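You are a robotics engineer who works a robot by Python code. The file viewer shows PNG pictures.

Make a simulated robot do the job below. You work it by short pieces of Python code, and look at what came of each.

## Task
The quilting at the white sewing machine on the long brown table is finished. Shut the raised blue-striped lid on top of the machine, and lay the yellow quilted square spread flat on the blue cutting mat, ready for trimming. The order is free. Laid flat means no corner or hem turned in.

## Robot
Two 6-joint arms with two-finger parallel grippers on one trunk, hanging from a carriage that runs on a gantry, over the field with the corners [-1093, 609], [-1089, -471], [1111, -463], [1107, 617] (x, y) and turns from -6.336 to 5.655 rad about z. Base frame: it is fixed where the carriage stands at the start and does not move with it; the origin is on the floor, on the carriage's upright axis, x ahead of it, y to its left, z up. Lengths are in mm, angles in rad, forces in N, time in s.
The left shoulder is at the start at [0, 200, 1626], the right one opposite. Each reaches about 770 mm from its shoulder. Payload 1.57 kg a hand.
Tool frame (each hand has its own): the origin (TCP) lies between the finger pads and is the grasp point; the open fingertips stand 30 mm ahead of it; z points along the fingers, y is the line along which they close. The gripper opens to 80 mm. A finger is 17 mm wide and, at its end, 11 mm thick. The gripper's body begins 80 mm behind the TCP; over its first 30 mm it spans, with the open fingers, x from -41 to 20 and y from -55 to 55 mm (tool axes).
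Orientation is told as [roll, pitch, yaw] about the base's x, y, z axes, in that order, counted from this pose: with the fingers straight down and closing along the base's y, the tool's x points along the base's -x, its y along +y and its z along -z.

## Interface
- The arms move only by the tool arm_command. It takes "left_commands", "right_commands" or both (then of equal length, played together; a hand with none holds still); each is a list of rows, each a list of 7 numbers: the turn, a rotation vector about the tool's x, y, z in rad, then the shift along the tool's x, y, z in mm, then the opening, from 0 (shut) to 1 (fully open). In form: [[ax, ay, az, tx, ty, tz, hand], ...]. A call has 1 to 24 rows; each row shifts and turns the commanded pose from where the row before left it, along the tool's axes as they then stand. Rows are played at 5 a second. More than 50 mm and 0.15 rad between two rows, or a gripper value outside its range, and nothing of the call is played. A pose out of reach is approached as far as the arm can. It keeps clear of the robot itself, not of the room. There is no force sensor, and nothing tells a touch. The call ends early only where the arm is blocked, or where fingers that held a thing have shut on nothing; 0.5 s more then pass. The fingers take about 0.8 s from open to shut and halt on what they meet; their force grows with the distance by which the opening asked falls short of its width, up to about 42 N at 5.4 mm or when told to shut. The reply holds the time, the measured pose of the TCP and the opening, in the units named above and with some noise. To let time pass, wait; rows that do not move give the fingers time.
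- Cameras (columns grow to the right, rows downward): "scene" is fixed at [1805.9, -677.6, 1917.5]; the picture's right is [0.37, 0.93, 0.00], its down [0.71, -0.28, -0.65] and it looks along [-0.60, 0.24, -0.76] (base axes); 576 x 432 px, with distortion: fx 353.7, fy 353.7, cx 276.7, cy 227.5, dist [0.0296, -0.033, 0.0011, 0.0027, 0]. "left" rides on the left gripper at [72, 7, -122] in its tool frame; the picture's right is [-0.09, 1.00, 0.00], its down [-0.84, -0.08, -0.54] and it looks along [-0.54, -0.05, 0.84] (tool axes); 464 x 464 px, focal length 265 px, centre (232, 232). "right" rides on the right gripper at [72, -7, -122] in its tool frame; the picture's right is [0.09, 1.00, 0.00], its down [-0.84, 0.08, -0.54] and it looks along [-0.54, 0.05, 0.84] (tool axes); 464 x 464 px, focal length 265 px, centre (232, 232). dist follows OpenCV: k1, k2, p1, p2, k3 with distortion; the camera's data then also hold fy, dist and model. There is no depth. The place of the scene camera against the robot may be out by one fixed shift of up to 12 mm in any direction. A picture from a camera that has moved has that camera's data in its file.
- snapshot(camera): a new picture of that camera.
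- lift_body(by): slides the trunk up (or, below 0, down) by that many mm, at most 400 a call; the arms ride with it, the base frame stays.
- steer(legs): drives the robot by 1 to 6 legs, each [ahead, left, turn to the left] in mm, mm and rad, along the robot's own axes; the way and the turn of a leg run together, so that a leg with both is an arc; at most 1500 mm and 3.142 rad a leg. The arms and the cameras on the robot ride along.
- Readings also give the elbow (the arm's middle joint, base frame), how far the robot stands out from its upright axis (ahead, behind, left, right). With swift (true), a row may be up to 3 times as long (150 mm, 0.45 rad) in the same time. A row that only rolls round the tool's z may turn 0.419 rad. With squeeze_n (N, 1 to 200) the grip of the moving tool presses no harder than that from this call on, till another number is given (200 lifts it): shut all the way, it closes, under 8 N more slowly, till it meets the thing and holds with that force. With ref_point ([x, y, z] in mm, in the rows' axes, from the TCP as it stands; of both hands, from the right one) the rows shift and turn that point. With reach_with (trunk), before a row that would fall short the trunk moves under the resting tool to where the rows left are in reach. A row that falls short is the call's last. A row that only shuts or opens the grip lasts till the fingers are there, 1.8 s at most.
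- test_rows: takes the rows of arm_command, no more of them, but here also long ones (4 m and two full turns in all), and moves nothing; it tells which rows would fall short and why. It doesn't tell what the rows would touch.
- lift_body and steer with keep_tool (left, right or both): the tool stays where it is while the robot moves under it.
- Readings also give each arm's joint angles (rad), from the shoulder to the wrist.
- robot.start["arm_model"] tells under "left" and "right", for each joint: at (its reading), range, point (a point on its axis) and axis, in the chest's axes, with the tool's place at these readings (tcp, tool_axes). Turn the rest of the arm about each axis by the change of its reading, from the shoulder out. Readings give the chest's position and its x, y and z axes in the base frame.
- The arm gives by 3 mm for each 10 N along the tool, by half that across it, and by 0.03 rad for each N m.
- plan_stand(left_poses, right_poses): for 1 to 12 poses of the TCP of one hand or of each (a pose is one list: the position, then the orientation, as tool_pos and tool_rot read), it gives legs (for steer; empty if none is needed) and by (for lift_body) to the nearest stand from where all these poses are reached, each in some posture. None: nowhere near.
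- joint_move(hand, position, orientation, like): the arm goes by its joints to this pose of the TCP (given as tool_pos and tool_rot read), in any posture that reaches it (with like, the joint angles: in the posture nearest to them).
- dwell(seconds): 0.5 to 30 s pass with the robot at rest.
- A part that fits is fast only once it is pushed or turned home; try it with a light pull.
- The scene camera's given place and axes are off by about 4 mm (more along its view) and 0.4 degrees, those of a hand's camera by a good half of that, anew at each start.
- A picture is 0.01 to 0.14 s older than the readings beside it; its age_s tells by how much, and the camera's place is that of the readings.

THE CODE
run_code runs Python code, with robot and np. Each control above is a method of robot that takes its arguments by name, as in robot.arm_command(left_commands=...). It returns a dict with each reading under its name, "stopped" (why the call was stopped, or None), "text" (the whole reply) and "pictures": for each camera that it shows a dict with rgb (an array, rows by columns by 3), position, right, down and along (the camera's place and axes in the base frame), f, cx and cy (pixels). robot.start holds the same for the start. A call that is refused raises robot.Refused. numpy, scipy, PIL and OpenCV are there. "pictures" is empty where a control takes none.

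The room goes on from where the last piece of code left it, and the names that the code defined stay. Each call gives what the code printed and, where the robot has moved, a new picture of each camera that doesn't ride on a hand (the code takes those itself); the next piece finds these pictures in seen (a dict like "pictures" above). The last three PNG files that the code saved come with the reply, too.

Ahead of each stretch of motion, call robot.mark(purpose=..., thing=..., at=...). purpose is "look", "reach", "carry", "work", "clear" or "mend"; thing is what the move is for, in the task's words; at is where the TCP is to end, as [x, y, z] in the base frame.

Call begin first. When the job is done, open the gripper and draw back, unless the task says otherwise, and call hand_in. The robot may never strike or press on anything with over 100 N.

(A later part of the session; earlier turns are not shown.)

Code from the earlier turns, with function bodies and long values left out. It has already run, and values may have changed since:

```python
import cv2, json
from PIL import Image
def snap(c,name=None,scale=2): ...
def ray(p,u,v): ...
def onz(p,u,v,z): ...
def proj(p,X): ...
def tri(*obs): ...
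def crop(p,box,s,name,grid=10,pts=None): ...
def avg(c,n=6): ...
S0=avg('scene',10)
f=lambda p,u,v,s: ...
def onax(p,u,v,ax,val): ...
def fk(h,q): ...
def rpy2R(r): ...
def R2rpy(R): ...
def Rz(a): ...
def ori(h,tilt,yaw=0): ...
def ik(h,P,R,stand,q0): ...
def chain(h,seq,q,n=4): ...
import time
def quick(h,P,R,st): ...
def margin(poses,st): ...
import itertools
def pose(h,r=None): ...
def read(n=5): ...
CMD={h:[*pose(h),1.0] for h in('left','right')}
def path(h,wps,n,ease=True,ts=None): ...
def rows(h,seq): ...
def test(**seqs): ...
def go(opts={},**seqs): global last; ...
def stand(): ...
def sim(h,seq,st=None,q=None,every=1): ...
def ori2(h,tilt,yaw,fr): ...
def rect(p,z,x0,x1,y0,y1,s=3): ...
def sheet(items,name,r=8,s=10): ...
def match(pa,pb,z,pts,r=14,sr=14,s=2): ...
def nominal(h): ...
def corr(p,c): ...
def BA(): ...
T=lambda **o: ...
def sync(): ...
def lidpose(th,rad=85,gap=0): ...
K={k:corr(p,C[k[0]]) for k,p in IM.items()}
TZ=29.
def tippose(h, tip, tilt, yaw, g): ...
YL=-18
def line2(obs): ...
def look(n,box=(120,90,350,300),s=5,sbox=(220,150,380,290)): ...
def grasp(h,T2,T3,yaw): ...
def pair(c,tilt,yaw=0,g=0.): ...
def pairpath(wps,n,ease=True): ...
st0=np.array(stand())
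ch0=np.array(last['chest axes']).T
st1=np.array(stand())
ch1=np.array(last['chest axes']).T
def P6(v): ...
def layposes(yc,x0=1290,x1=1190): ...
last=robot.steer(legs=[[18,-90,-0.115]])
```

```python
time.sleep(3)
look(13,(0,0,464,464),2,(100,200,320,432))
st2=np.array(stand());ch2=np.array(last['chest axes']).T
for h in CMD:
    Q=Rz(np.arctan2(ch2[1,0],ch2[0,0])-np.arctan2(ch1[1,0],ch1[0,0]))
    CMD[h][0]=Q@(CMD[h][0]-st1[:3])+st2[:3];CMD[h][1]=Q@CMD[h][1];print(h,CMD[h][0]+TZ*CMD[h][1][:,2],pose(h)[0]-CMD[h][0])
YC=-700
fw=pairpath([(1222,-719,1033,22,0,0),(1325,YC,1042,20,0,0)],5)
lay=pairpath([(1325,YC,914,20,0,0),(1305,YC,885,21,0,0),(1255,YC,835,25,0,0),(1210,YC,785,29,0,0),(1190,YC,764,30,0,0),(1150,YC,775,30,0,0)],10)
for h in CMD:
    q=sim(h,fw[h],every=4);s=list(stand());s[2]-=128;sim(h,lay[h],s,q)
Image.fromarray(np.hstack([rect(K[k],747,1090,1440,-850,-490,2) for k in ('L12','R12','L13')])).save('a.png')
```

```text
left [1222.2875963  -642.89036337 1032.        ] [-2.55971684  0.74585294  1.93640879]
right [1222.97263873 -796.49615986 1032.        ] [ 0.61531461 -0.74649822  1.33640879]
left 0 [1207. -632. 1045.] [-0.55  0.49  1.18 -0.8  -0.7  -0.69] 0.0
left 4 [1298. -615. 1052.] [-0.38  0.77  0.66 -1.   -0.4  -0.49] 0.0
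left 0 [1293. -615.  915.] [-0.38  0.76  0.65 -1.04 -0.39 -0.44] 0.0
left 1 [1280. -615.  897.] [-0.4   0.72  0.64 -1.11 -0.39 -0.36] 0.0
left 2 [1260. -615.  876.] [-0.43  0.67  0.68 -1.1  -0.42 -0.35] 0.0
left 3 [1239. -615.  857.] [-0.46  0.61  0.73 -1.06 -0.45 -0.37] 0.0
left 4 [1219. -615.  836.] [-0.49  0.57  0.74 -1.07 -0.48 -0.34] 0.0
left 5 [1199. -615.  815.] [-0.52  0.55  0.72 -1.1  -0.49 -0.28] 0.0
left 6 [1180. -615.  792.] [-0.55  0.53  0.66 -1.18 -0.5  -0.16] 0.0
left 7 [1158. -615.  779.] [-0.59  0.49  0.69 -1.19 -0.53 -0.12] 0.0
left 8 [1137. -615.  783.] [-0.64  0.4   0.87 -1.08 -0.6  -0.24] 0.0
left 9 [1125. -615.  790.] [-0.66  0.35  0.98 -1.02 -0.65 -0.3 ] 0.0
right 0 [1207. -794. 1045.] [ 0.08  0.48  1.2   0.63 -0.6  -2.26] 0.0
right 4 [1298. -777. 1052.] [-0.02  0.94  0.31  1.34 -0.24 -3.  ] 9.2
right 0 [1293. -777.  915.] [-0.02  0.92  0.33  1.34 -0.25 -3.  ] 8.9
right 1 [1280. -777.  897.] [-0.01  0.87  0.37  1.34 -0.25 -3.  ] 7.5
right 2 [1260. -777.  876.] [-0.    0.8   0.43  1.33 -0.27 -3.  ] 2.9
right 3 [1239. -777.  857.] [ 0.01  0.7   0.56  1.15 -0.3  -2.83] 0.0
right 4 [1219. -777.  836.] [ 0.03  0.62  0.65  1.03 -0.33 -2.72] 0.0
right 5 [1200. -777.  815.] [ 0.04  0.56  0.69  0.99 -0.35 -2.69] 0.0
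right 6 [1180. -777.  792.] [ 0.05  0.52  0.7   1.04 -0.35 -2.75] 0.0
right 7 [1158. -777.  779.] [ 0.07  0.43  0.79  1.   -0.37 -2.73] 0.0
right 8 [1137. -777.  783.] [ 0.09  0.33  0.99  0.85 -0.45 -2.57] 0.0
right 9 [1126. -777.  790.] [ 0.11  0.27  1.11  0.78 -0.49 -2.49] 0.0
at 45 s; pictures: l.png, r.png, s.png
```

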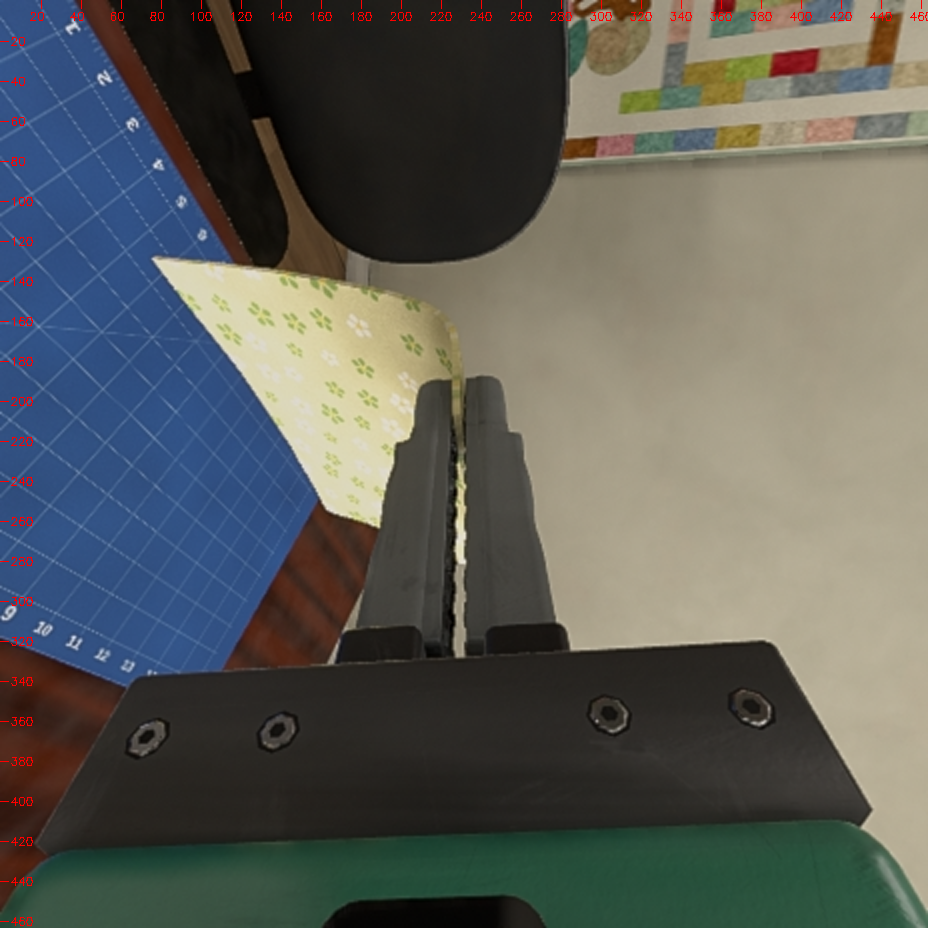

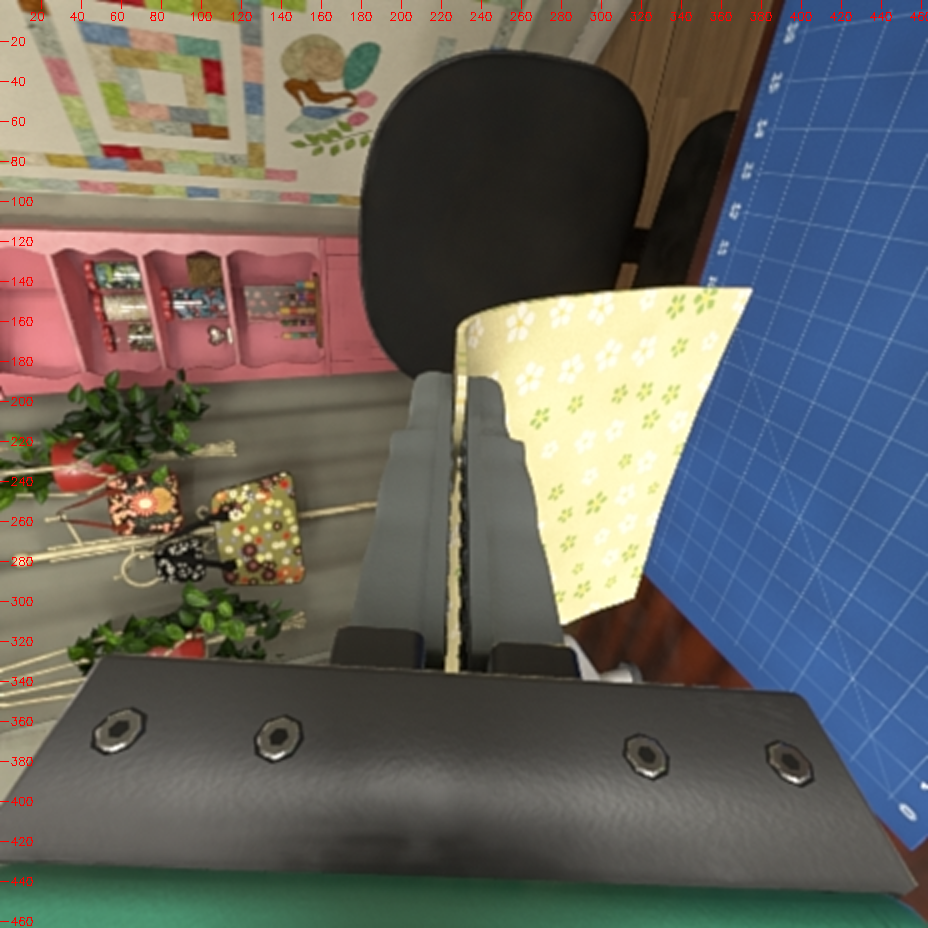

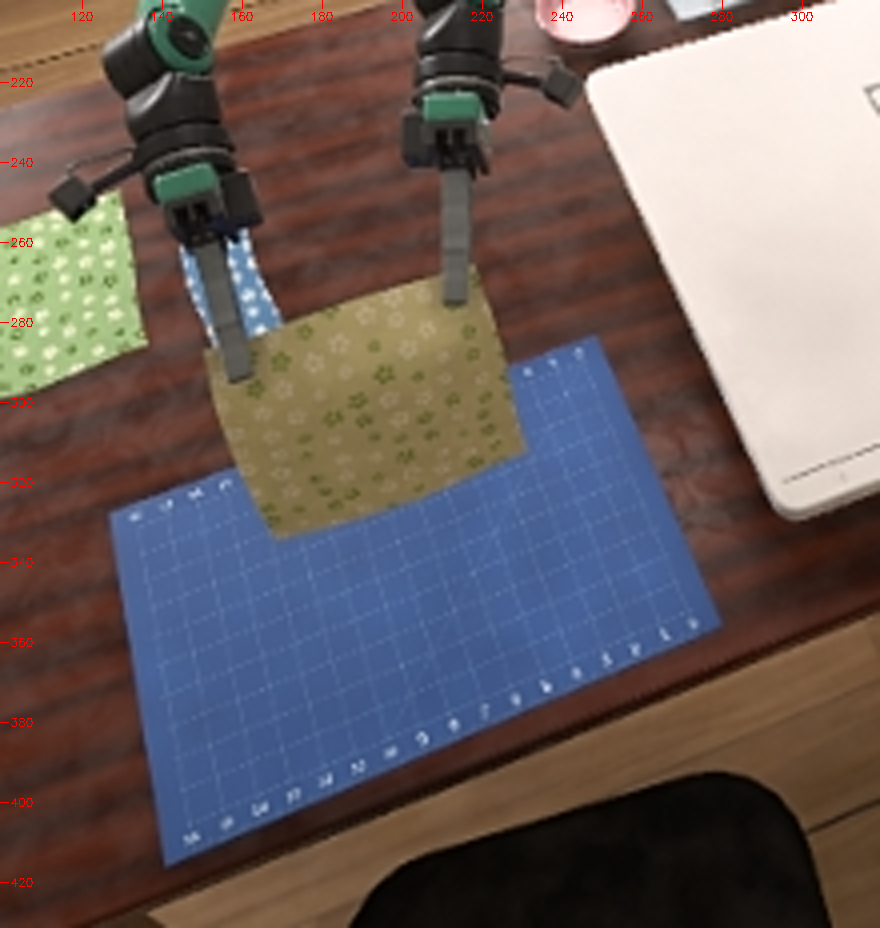

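```python
print(T(L13=(101,117),R12=(401,96)),T(L13=(79.5,81.5),R12=(382,136)),T(L13=(90.5,100.5),R12=(391.5,117)),T(R13=(456,425),S13=(248.8,283.7)),T(L12=(94,122),S13=(279.7,356)))
fw=pairpath([(1222,-719,1033,22,0,0),(1322,YC,1070,22,0,0)],6)
lay=pairpath([(1322,YC,918,22,0,0),(1305,YC,885,22,0,0),(1255,YC,835,25,0,0),(1210,YC,785,29,0,0),(1190,YC,764,30,0,0),(1150,YC,775,30,0,0),(1100,YC,860,26,0,0)],10)
for h in CMD:
    q=sim(h,fw[h],every=5);s=list(stand());s[2]-=152;sim(h,lay[h],s,q)
test(**fw)
```

```text
(array([1399.4, -682.1,  748. ]), [0.5, 0.5]) (array([1399. , -631.2,  747.8]), [0.2, 0.2]) (array([1398.4, -656.7,  748. ]), [0.4, 0.4]) (array([1106.8, -515.7,  744.4]), [1.2, 1.2]) (array([1406.7, -509.5,  747.7]), [0.5, 0.5])
left 0 [1204. -632. 1047.] [-0.55  0.48  1.2  -0.79 -0.72 -0.7 ] 0.0
left 5 [1296. -615. 1081.] [-0.38  0.73  0.89 -0.66 -0.55 -0.85] 0.0
left 0 [1290. -615.  915.] [-0.39  0.71  0.87 -0.71 -0.53 -0.79] 0.0
left 1 [1273. -615.  889.] [-0.41  0.66  0.85 -0.82 -0.49 -0.66] 0.0
left 2 [1243. -615.  861.] [-0.45  0.58  0.91 -0.84 -0.53 -0.62] 0.0
left 3 [1214. -615.  831.] [-0.5   0.52  0.93 -0.87 -0.56 -0.56] 0.0
left 4 [1187. -615.  801.] [-0.54  0.48  0.91 -0.91 -0.58 -0.48] 0.0
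left 5 [1156. -615.  779.] [-0.6   0.42  0.93 -0.96 -0.61 -0.4 ] 0.0
left 6 [1118. -615.  794.] [-0.68  0.3   1.19 -0.88 -0.76 -0.49] 0.0
left 7 [1092. -615.  823.] [-0.75  0.23  1.4  -0.84 -0.89 -0.55] 0.0
left 8 [1078. -615.  855.] [-0.78  0.18  1.56 -0.84 -0.96 -0.61] 3.6
left 9 [1074. -615.  873.] [-0.79  0.16  1.62 -0.84 -0.96 -0.63] 8.9
right 0 [1204. -794. 1047.] [ 0.08  0.47  1.23  0.62 -0.63 -2.24] 0.0
right 5 [1296. -777. 1081.] [-0.02  0.89  0.57  0.74 -0.38 -2.38] 0.0
right 0 [1290. -777.  915.] [-0.02  0.87  0.55  0.82 -0.35 -2.47] 0.0
right 1 [1274. -777.  889.] [-0.01  0.79  0.59  0.91 -0.34 -2.56] 0.0
right 2 [1244. -777.  861.] [ 0.01  0.65  0.78  0.78 -0.4  -2.43] 0.0
right 3 [1215. -777.  831.] [ 0.03  0.55  0.88  0.73 -0.44 -2.4 ] 0.0
right 4 [1187. -777.  801.] [ 0.05  0.47  0.92  0.72 -0.45 -2.41] 0.0
right 5 [1156. -777.  779.] [ 0.07  0.37  1.01  0.74 -0.48 -2.44] 0.0
right 6 [1118. -777.  794.] [ 0.11  0.21  1.31  0.63 -0.61 -2.32] 0.0
right 7 [1092. -777.  823.] [ 0.15  0.11  1.55  0.59 -0.73 -2.26] 0.0
right 8 [1079. -777.  855.] [ 0.18  0.06  1.73  0.58 -0.82 -2.21] 0.0
right 9 [1075. -777.  873.] [ 0.19  0.05  1.8   0.57 -0.87 -2.18] 0.0
left_commands 6 max 0.005 25.8
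right_commands 6 max 0.005 25.8
every row is in reach
at 45 s; pictures: scene
```

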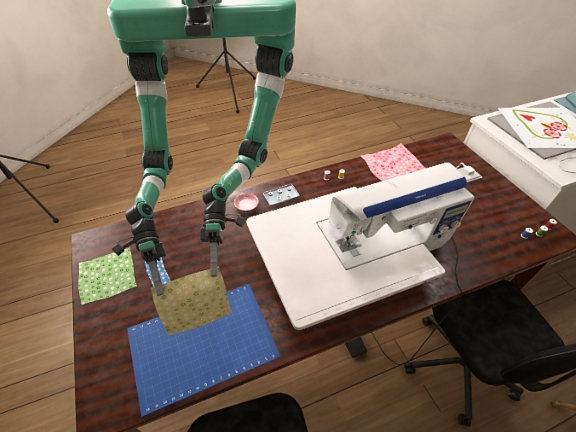

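```python
fw=pairpath([(1222,-719,1033,22,0,0),(1326,YC,1070,22,0,0)],6)
robot.mark(purpose='carry',thing='yellow quilted square',at=pair((1255,YC,850),23)['left'][0].tolist())
go(**fw)
if not last['stopped']:
    z0=last['chest position'][2]
    last=robot.lift_body(by=-156);print(last['text'])
    for h in CMD: CMD[h][0]=CMD[h][0]-[0,0,156];print(h,pose(h)[0]-CMD[h][0])
    if not last['stopped']:
        lay=pairpath([(1326,YC,914,22,0,0),(1316,YC,899,21,0,0),(1290,YC,880,21,0,0),(1255,YC,850,23,0,0)],7)
        go(**lay)
look(14,(0,0,464,464),2,(100,200,320,432))
```

```text
t: 46.6
left_tool_pos: [1297.9, -613.2, 1082.3]
left_tool_rot: [1.185, -0.007, -1.888]
left_finger_gap: 2.2
left_joint angles: [-0.372, 0.731, 0.0, 0.894, -0.637, -0.55, -0.869]
left_elbow: [913.8, -406.1, 1188.8]
right_tool_pos: [1298.5, -775.5, 1081.4]
right_tool_rot: [-1.192, 0.002, 1.57]
right_finger_gap: 2.4
right_joint angles: [-0.019, 0.909, 0.0, 0.522, 0.798, -0.351, -2.436]
right_elbow: [874.0, -716.7, 1231.7]
left joints allow a turn about the tool's z of: [2.094, -3.84]
right joints allow a turn about the tool's z of: [5.411, -0.524]
trunk travel left (down, up): [-390.0, 246.0]
robot x, y, heading: [675.6, -455.7, -0.29]
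stands out: [721.0, 94.0, 281.0, 264.0]
chest position: [676.6, -455.5, 1391.0]
chest axes: [[0.9589, -0.2838, -0.0001], [0.2838, 0.9589, 0.0], [0.0001, 0.0, 1.0]]
left dev [-1.8  1.7  1.4] [-0.006  0.004 -0.003]
right dev [-1.4  1.3  0.5] [-0.002 -0.005 -0.001]
t: 49.4
left_tool_pos: [1295.7, -613.5, 927.6]
left_tool_rot: [1.185, -0.007, -1.888]
left_finger_gap: 2.2
left_joint angles: [-0.372, 0.726, 0.0, 0.902, -0.632, -0.553, -0.874]
left_elbow: [911.6, -404.1, 1033.9]
right_tool_pos: [1300.4, -776.2, 926.4]
right_tool_rot: [-1.192, 0.002, 1.57]
right_finger_gap: 2.4
right_joint angles: [-0.019, 0.908, 0.0, 0.525, 0.792, -0.354, -2.433]
right_elbow: [870.7, -712.8, 1076.0]
trunk travel left (down, up): [-234.0, 402.0]
robot x, y, heading: [675.6, -455.7, -0.29]
stands out: [721.0, 94.0, 281.0, 264.0]
chest position: [677.0, -455.1, 1235.7]
chest axes: [[0.9589, -0.2838, 0.0], [0.2838, 0.9589, 0.0], [0.0, 0.0, 1.0]]
left [-3.97767685  1.39104853  2.73640879]
right [0.53833178 0.6        1.53640879]
t: 51.5
left_tool_pos: [1226.3, -614.7, 861.7]
left_tool_rot: [1.167, -0.006, -1.886]
left_finger_gap: 2.2
left_joint angles: [-0.482, 0.508, 0.0, 1.049, -0.815, -0.586, -0.654]
left_elbow: [859.2, -384.4, 985.5]
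right_tool_pos: [1228.2, -775.5, 861.1]
right_tool_rot: [-1.178, 0.0, 1.577]
right_finger_gap: 2.4
right_joint angles: [0.026, 0.557, 0.0, 0.949, 0.726, -0.45, -2.37]
right_elbow: [799.1, -704.4, 995.7]
left joints allow a turn about the tool's z of: [2.269, -3.665]
right joints allow a turn about the tool's z of: [5.236, -0.524]
trunk travel left (down, up): [-234.0, 402.0]
robot x, y, heading: [675.6, -455.7, -0.29]
stands out: [653.0, 94.0, 285.0, 280.0]
chest position: [677.0, -455.1, 1235.7]
chest axes: [[0.9589, -0.2838, 0.0], [0.2838, 0.9589, 0.0], [0.0, 0.0, 1.0]]
left dev [-2.6  0.3  0.4] [-0.005  0.004 -0.001]
right dev [-0.9  1.3 -0.2] [ 0.    -0.009  0.006]
at 52 s; pictures: scene, l.png, r.png, s.png
```

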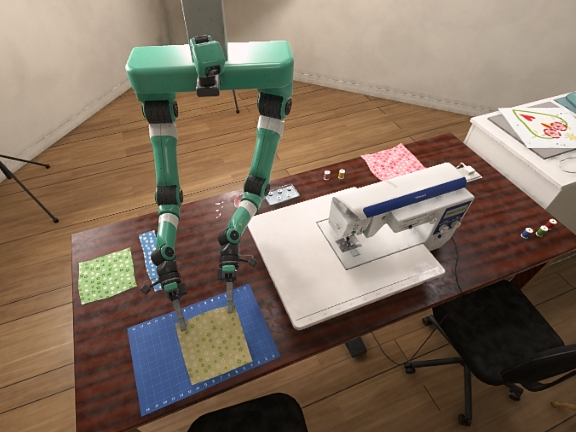

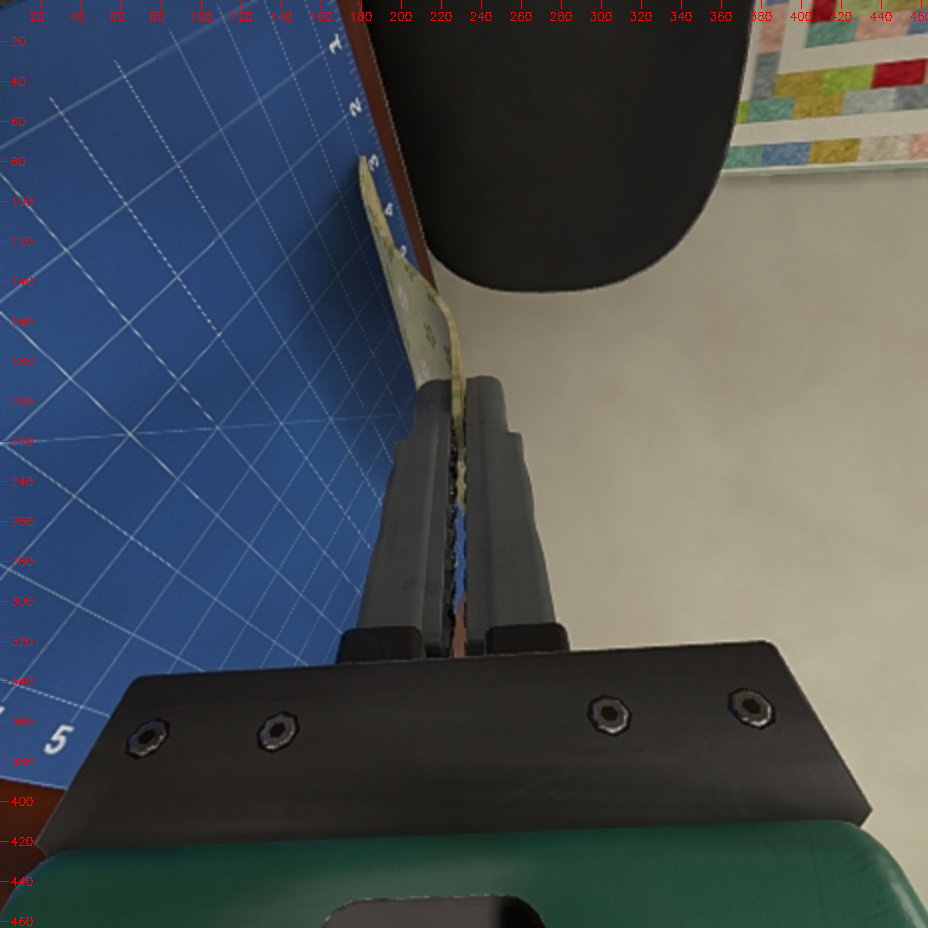

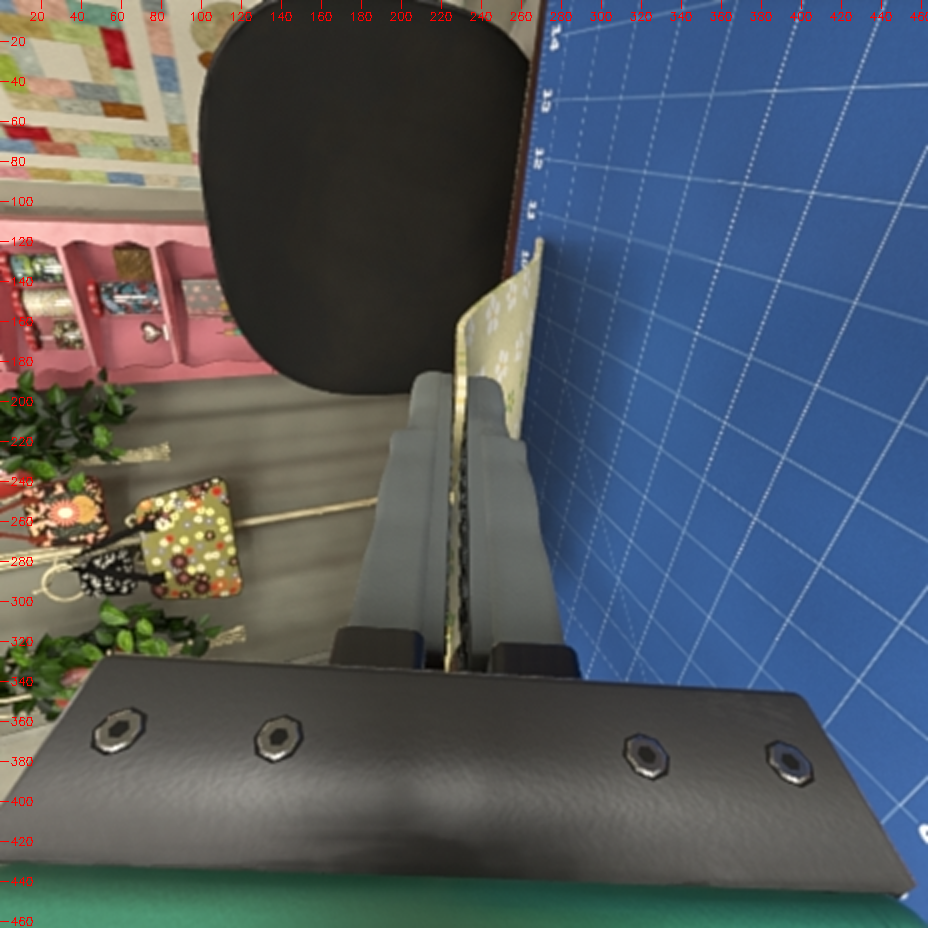

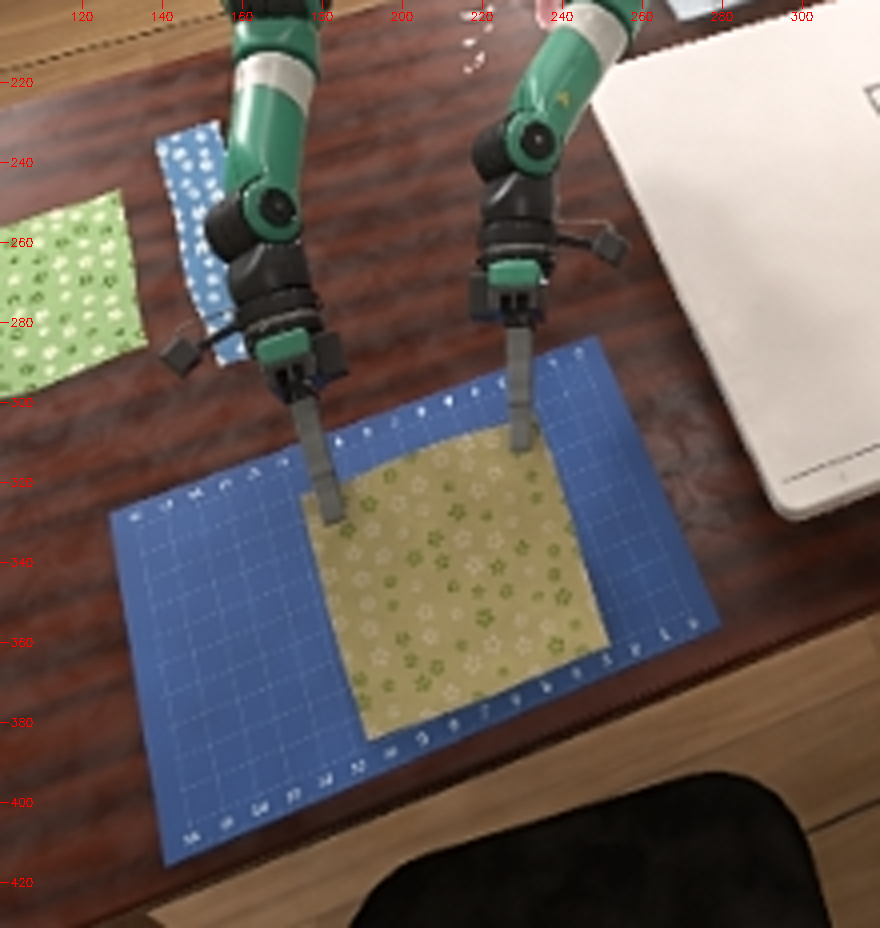

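```python
print([onz(K['S14'],u,v,750).round() for u,v in((251.5,361),(191.5,384.5))])
lay=pairpath([(1255,YC,850,23,0,0),(1220,YC,812,26,0,0),(1200,YC,780,28,0,0),(1194,YC,766,29,0,0)],7)
kw={h+'_commands':rows(h,s) for h,s in lay.items()};tt=robot.test_rows(**kw)['text'];print(tt)
robot.mark(purpose='carry',thing='yellow quilted square',at=lay['left'][-1][0].tolist())
go(**lay)
if not last['stopped']:
    rel={h:[(CMD[h][0]+[0,0,3],CMD[h][1],.18)]*4 for h in CMD}
    robot.mark(purpose='clear',thing='yellow quilted square',at=rel['left'][-1][0].tolist())
    go(**rel)
look(15,(0,0,464,464),2,(100,200,320,432))
```

```text
[array([1389., -602.,  750.]), array([1388., -799.,  750.])]
every row is in reach
t: 53.7
left_tool_pos: [1166.1, -615.2, 780.7]
left_tool_rot: [1.067, -0.004, -1.889]
left_finger_gap: 2.2
left_joint angles: [-0.578, 0.431, 0.0, 0.922, -0.976, -0.581, -0.389]
left_elbow: [835.8, -380.2, 975.5]
right_tool_pos: [1168.8, -776.3, 780.8]
right_tool_rot: [-1.071, -0.001, 1.576]
right_finger_gap: 2.4
right_joint angles: [0.07, 0.414, 0.0, 0.946, 0.806, -0.447, -2.506]
right_elbow: [761.5, -699.1, 968.3]
left joints allow a turn about the tool's z of: [2.618, -3.316]
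right joints allow a turn about the tool's z of: [5.411, -0.524]
trunk travel left (down, up): [-234.0, 402.0]
robot x, y, heading: [675.6, -455.7, -0.29]
stands out: [596.0, 94.0, 287.0, 297.0]
chest position: [677.0, -455.1, 1235.6]
chest axes: [[0.9589, -0.2838, 0.0], [0.2838, 0.9589, 0.0], [0.0, 0.0, 1.0]]
left dev [-3.   0.2  0.6] [-0.005 -0.001 -0.004]
right dev [-0.6  0.5  0.7] [ 0.001 -0.006  0.005]
t: 54.5
left_tool_pos: [1166.1, -615.3, 785.3]
left_tool_rot: [1.067, -0.004, -1.889]
left_finger_gap: 14.4
left_joint angles: [-0.578, 0.426, 0.0, 0.944, -0.953, -0.592, -0.417]
left_elbow: [832.2, -381.9, 971.6]
right_tool_pos: [1169.2, -777.1, 784.8]
right_tool_rot: [-1.069, -0.001, 1.576]
right_finger_gap: 14.2
right_joint angles: [0.07, 0.408, 0.0, 0.969, 0.782, -0.459, -2.478]
right_elbow: [762.6, -702.4, 972.6]
left joints allow a turn about the tool's z of: [2.443, -3.316]
right joints allow a turn about the tool's z of: [5.411, -0.524]
trunk travel left (down, up): [-234.0, 402.0]
robot x, y, heading: [675.6, -455.7, -0.29]
stands out: [599.0, 94.0, 287.0, 297.0]
chest position: [677.0, -455.1, 1235.6]
chest axes: [[0.9589, -0.2838, 0.0], [0.2838, 0.9589, 0.0], [0.0, 0.0, 1.0]]
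left dev [-3.   0.1  2.2] [-0.005 -0.001 -0.004]
right dev [-0.2 -0.3  1.7] [ 0.001 -0.004  0.005]
at 55 s; pictures: scene, l.png, r.png, s.png
```

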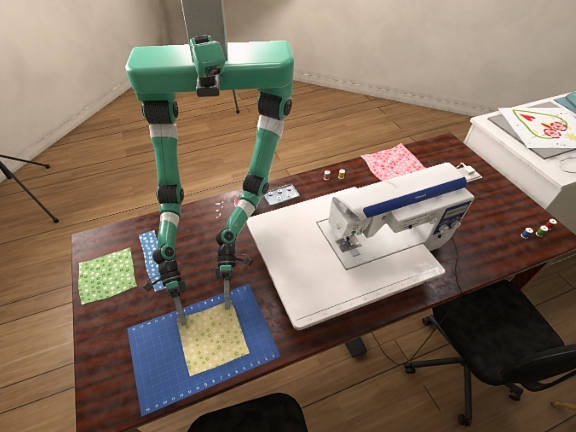

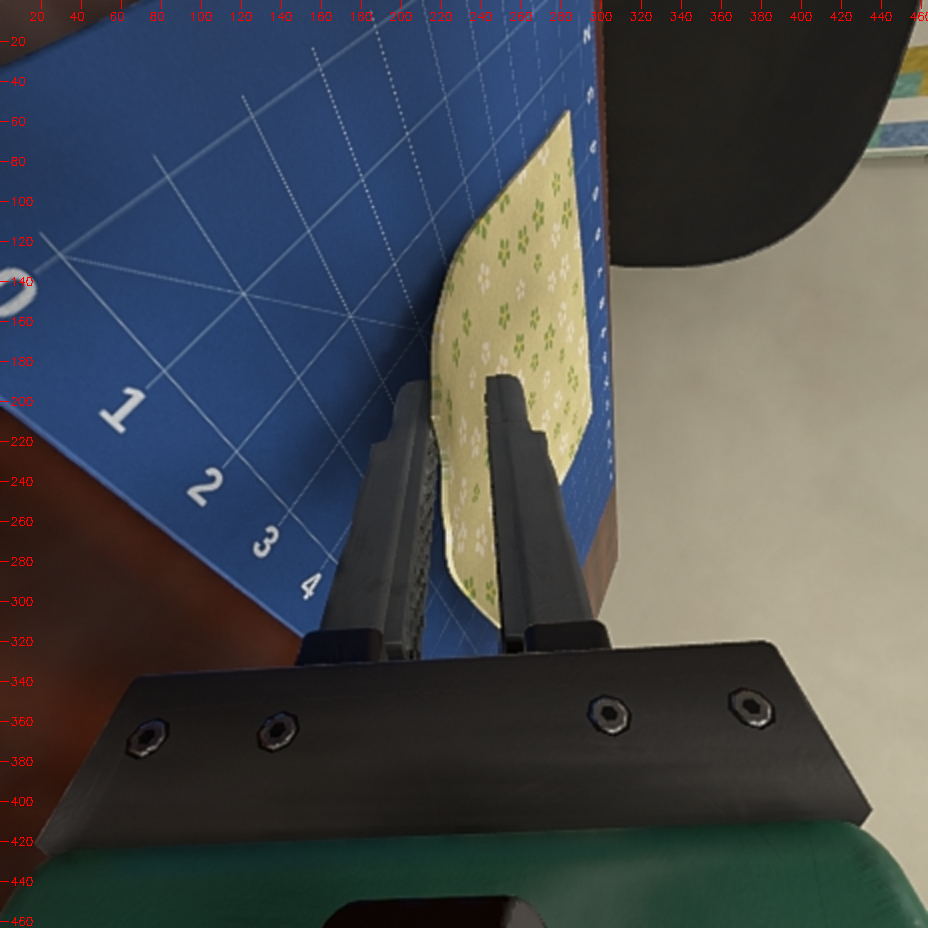

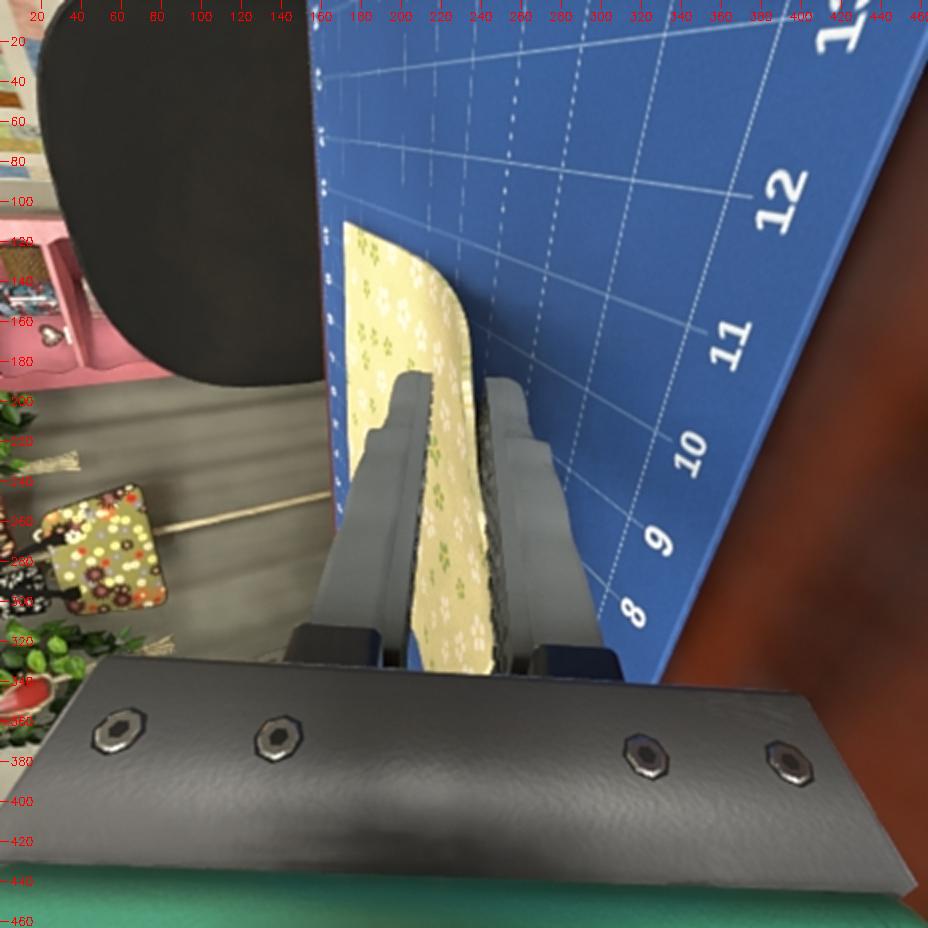

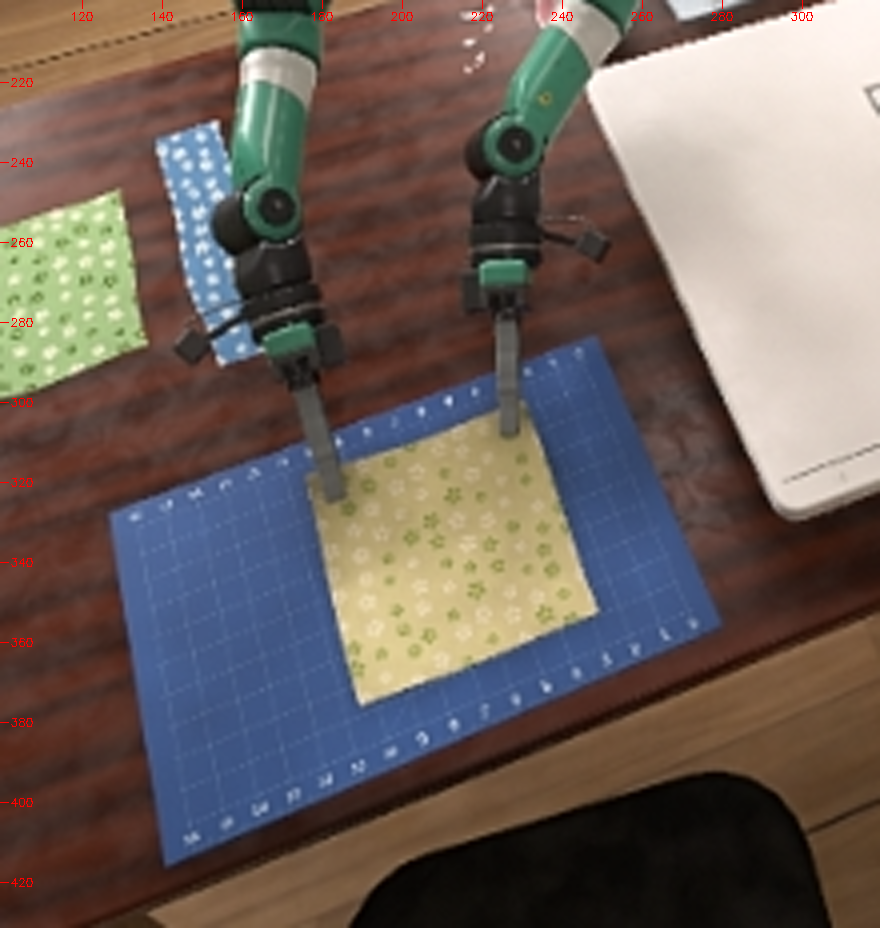

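```python
out={h:[(CMD[h][0]+[dx,0,dz],CMD[h][1],g) for dx,dz,g in((-6,0,.18),(-18,1,.18),(-32,2,.18),(-46,5,.18),(-58,14,.3),(-64,24,.45))] for h in CMD}
kw={h+'_commands':rows(h,s) for h,s in out.items()};tt=robot.test_rows(**kw)['text'];print(tt)
if 'every row' in tt:
    robot.mark(purpose='clear',thing='yellow quilted square',at=out['left'][-1][0].tolist())
    go(**out)
    look(16,(0,0,464,464),2,(100,200,320,432))
```

```text
every row is in reach
t: 57.0
left_tool_pos: [1101.1, -614.1, 808.9]
left_tool_rot: [1.067, -0.004, -1.889]
left_finger_gap: 36.3
left_joint angles: [-0.721, 0.243, 0.0, 1.335, -0.85, -0.833, -0.532]
left_elbow: [789.1, -351.7, 948.5]
right_tool_pos: [1103.7, -776.4, 806.6]
right_tool_rot: [-1.069, -0.001, 1.576]
right_finger_gap: 35.9
right_joint angles: [0.141, 0.154, 0.0, 1.449, 0.628, -0.679, -2.307]
right_elbow: [690.8, -678.7, 941.6]
left joints allow a turn about the tool's z of: [2.443, -3.491]
right joints allow a turn about the tool's z of: [5.236, -0.698]
trunk travel left (down, up): [-234.0, 402.0]
robot x, y, heading: [675.6, -455.7, -0.29]
stands out: [542.0, 94.0, 289.0, 315.0]
chest position: [677.0, -455.1, 1235.6]
chest axes: [[0.9589, -0.2838, 0.0], [0.2838, 0.9589, 0.0], [0.0, 0.0, 1.0]]
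left dev [-4.   1.3  1.8] [-0.005 -0.001 -0.004]
right dev [-1.7  0.4 -0.5] [ 0.001 -0.004  0.005]
at 57 s; pictures: scene, l.png, r.png, s.png
```

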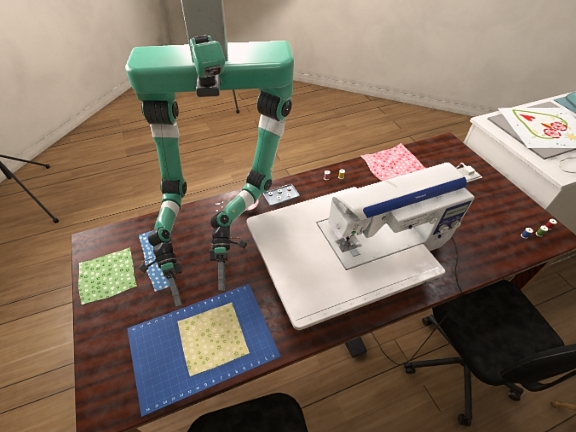

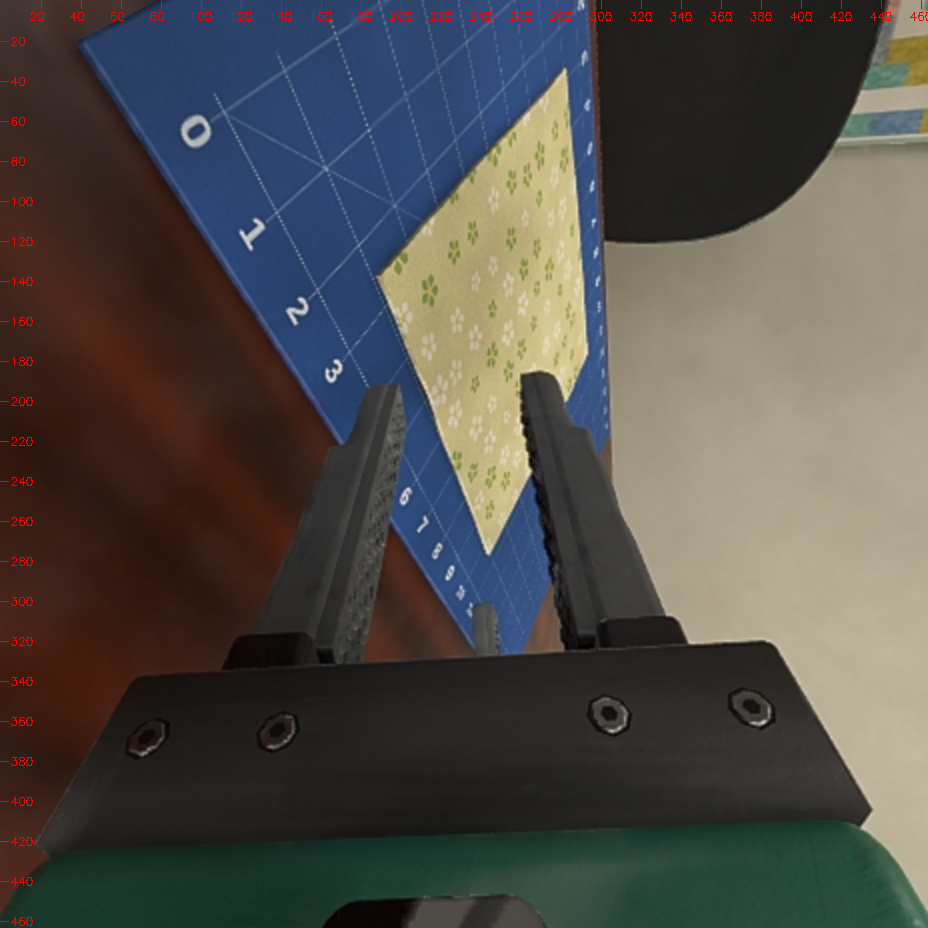

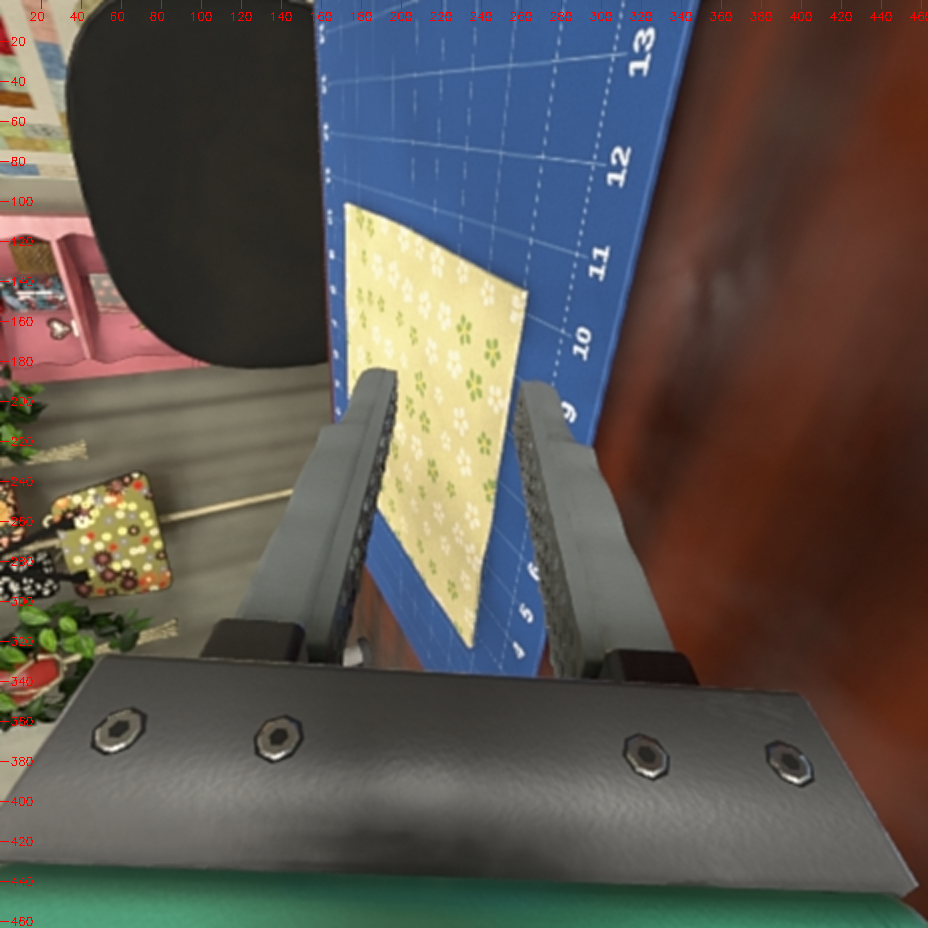

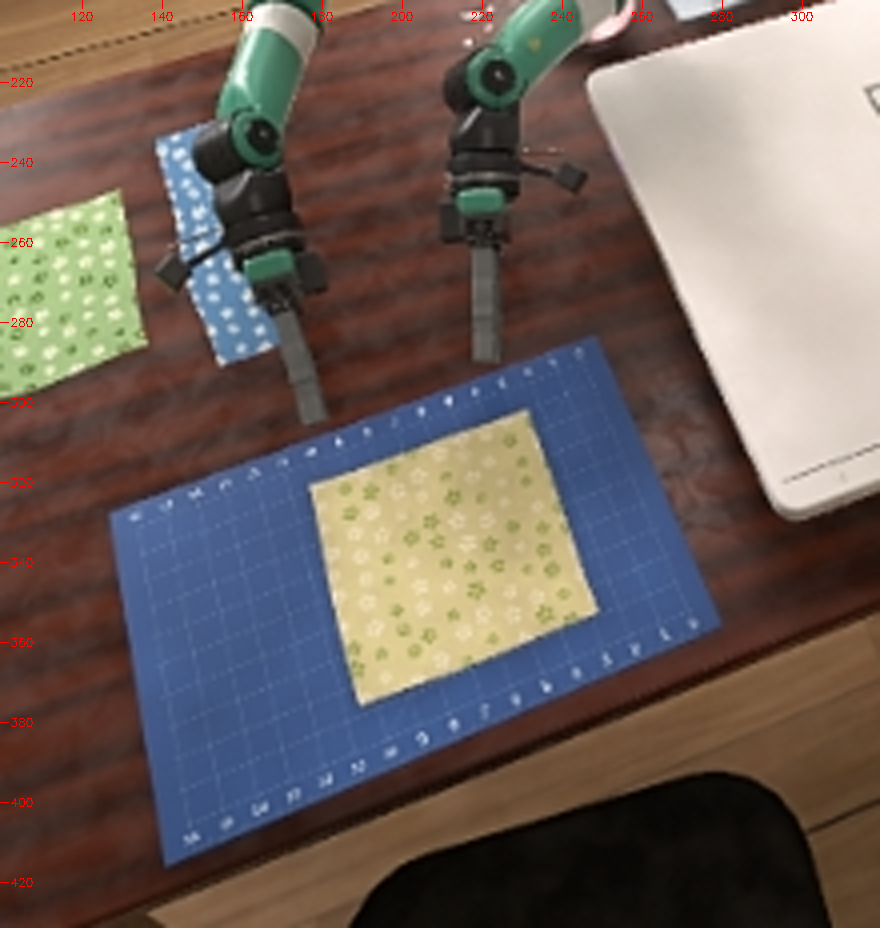

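```python
cs=[T(L16=(188,138),R16=(235.5,324),S16=(231.5,302)),T(L16=(243.5,277),R16=(263.5,145),S16=(176.5,320.7)),T(L16=(293.5,177),R16=(172,101),S16=(189.7,375.7)),T(L16=(283,33.5),S16=(249,352))]
print(cs,[np.linalg.norm(cs[i][0]-cs[i-1][0]).round(1) for i in range(4)])
up={h:path(h,[(CMD[h][0]+[-15,0,135],ori(h,8,YL if h=='left' else 0),1.)],7) for h in CMD}
kw={h+'_commands':rows(h,s) for h,s in up.items()};tt=robot.test_rows(**kw)['text'];print(tt)
if 'every row' in tt:
    robot.mark(purpose='clear',thing='yellow quilted square',at=up['left'][-1][0].tolist())
    go(**up)
SF=avg('scene',8)
Image.fromarray(np.vstack([cv2.resize(p['rgb'][110:430,60:576],None,fx=2.5,fy=2.5,interpolation=cv2.INTER_CUBIC) for p in(S0,SF)])).save('a.png')
crop(SF,(315,130,490,280),7,'s.png',10)
```

```text
[(array([1159.1, -600.4,  748.2]), [0.6, 0.7, 0.7]), (array([1159.6, -800.2,  749. ]), [1.1, 0.4, 1.3]), (array([1359.1, -798.9,  749.8]), [1.2, 0.7, 0.8]), (array([1357.8, -600. ,  750. ]), [0.3, 0.3])] [np.float64(198.7), np.float64(199.8), np.float64(199.5), np.float64(198.9)]
every row is in reach
t: 59.0
left_tool_pos: [1086.1, -612.6, 942.7]
left_tool_rot: [1.43, -0.002, -1.885]
left_finger_gap: 80.1
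left_joint angles: [-0.813, 0.152, 0.0, 1.703, -1.129, -0.887, -0.499]
left_elbow: [771.6, -334.4, 939.8]
right_tool_pos: [1088.3, -776.0, 943.2]
right_tool_rot: [-1.439, 0.0, 1.572]
right_finger_gap: 80.0
right_joint angles: [0.199, 0.035, 0.0, 1.841, 0.873, -0.653, -2.4]
right_elbow: [658.0, -669.8, 932.5]
left joints allow a turn about the tool's z of: [2.443, -3.491]
right joints allow a turn about the tool's z of: [5.411, -0.524]
trunk travel left (down, up): [-234.0, 402.0]
robot x, y, heading: [675.6, -455.7, -0.29]
stands out: [524.0, 94.0, 289.0, 323.0]
chest position: [677.0, -455.0, 1235.6]
chest axes: [[0.9589, -0.2838, 0.0], [0.2838, 0.9589, 0.0], [0.0, 0.0, 1.0]]
left dev [-4.   2.8  0.6] [-0.002  0.002 -0.   ]
right dev [-2.1  0.8  1.1] [ 0.    -0.008  0.001]
at 59 s; pictures: scene, a.png, s.png
```

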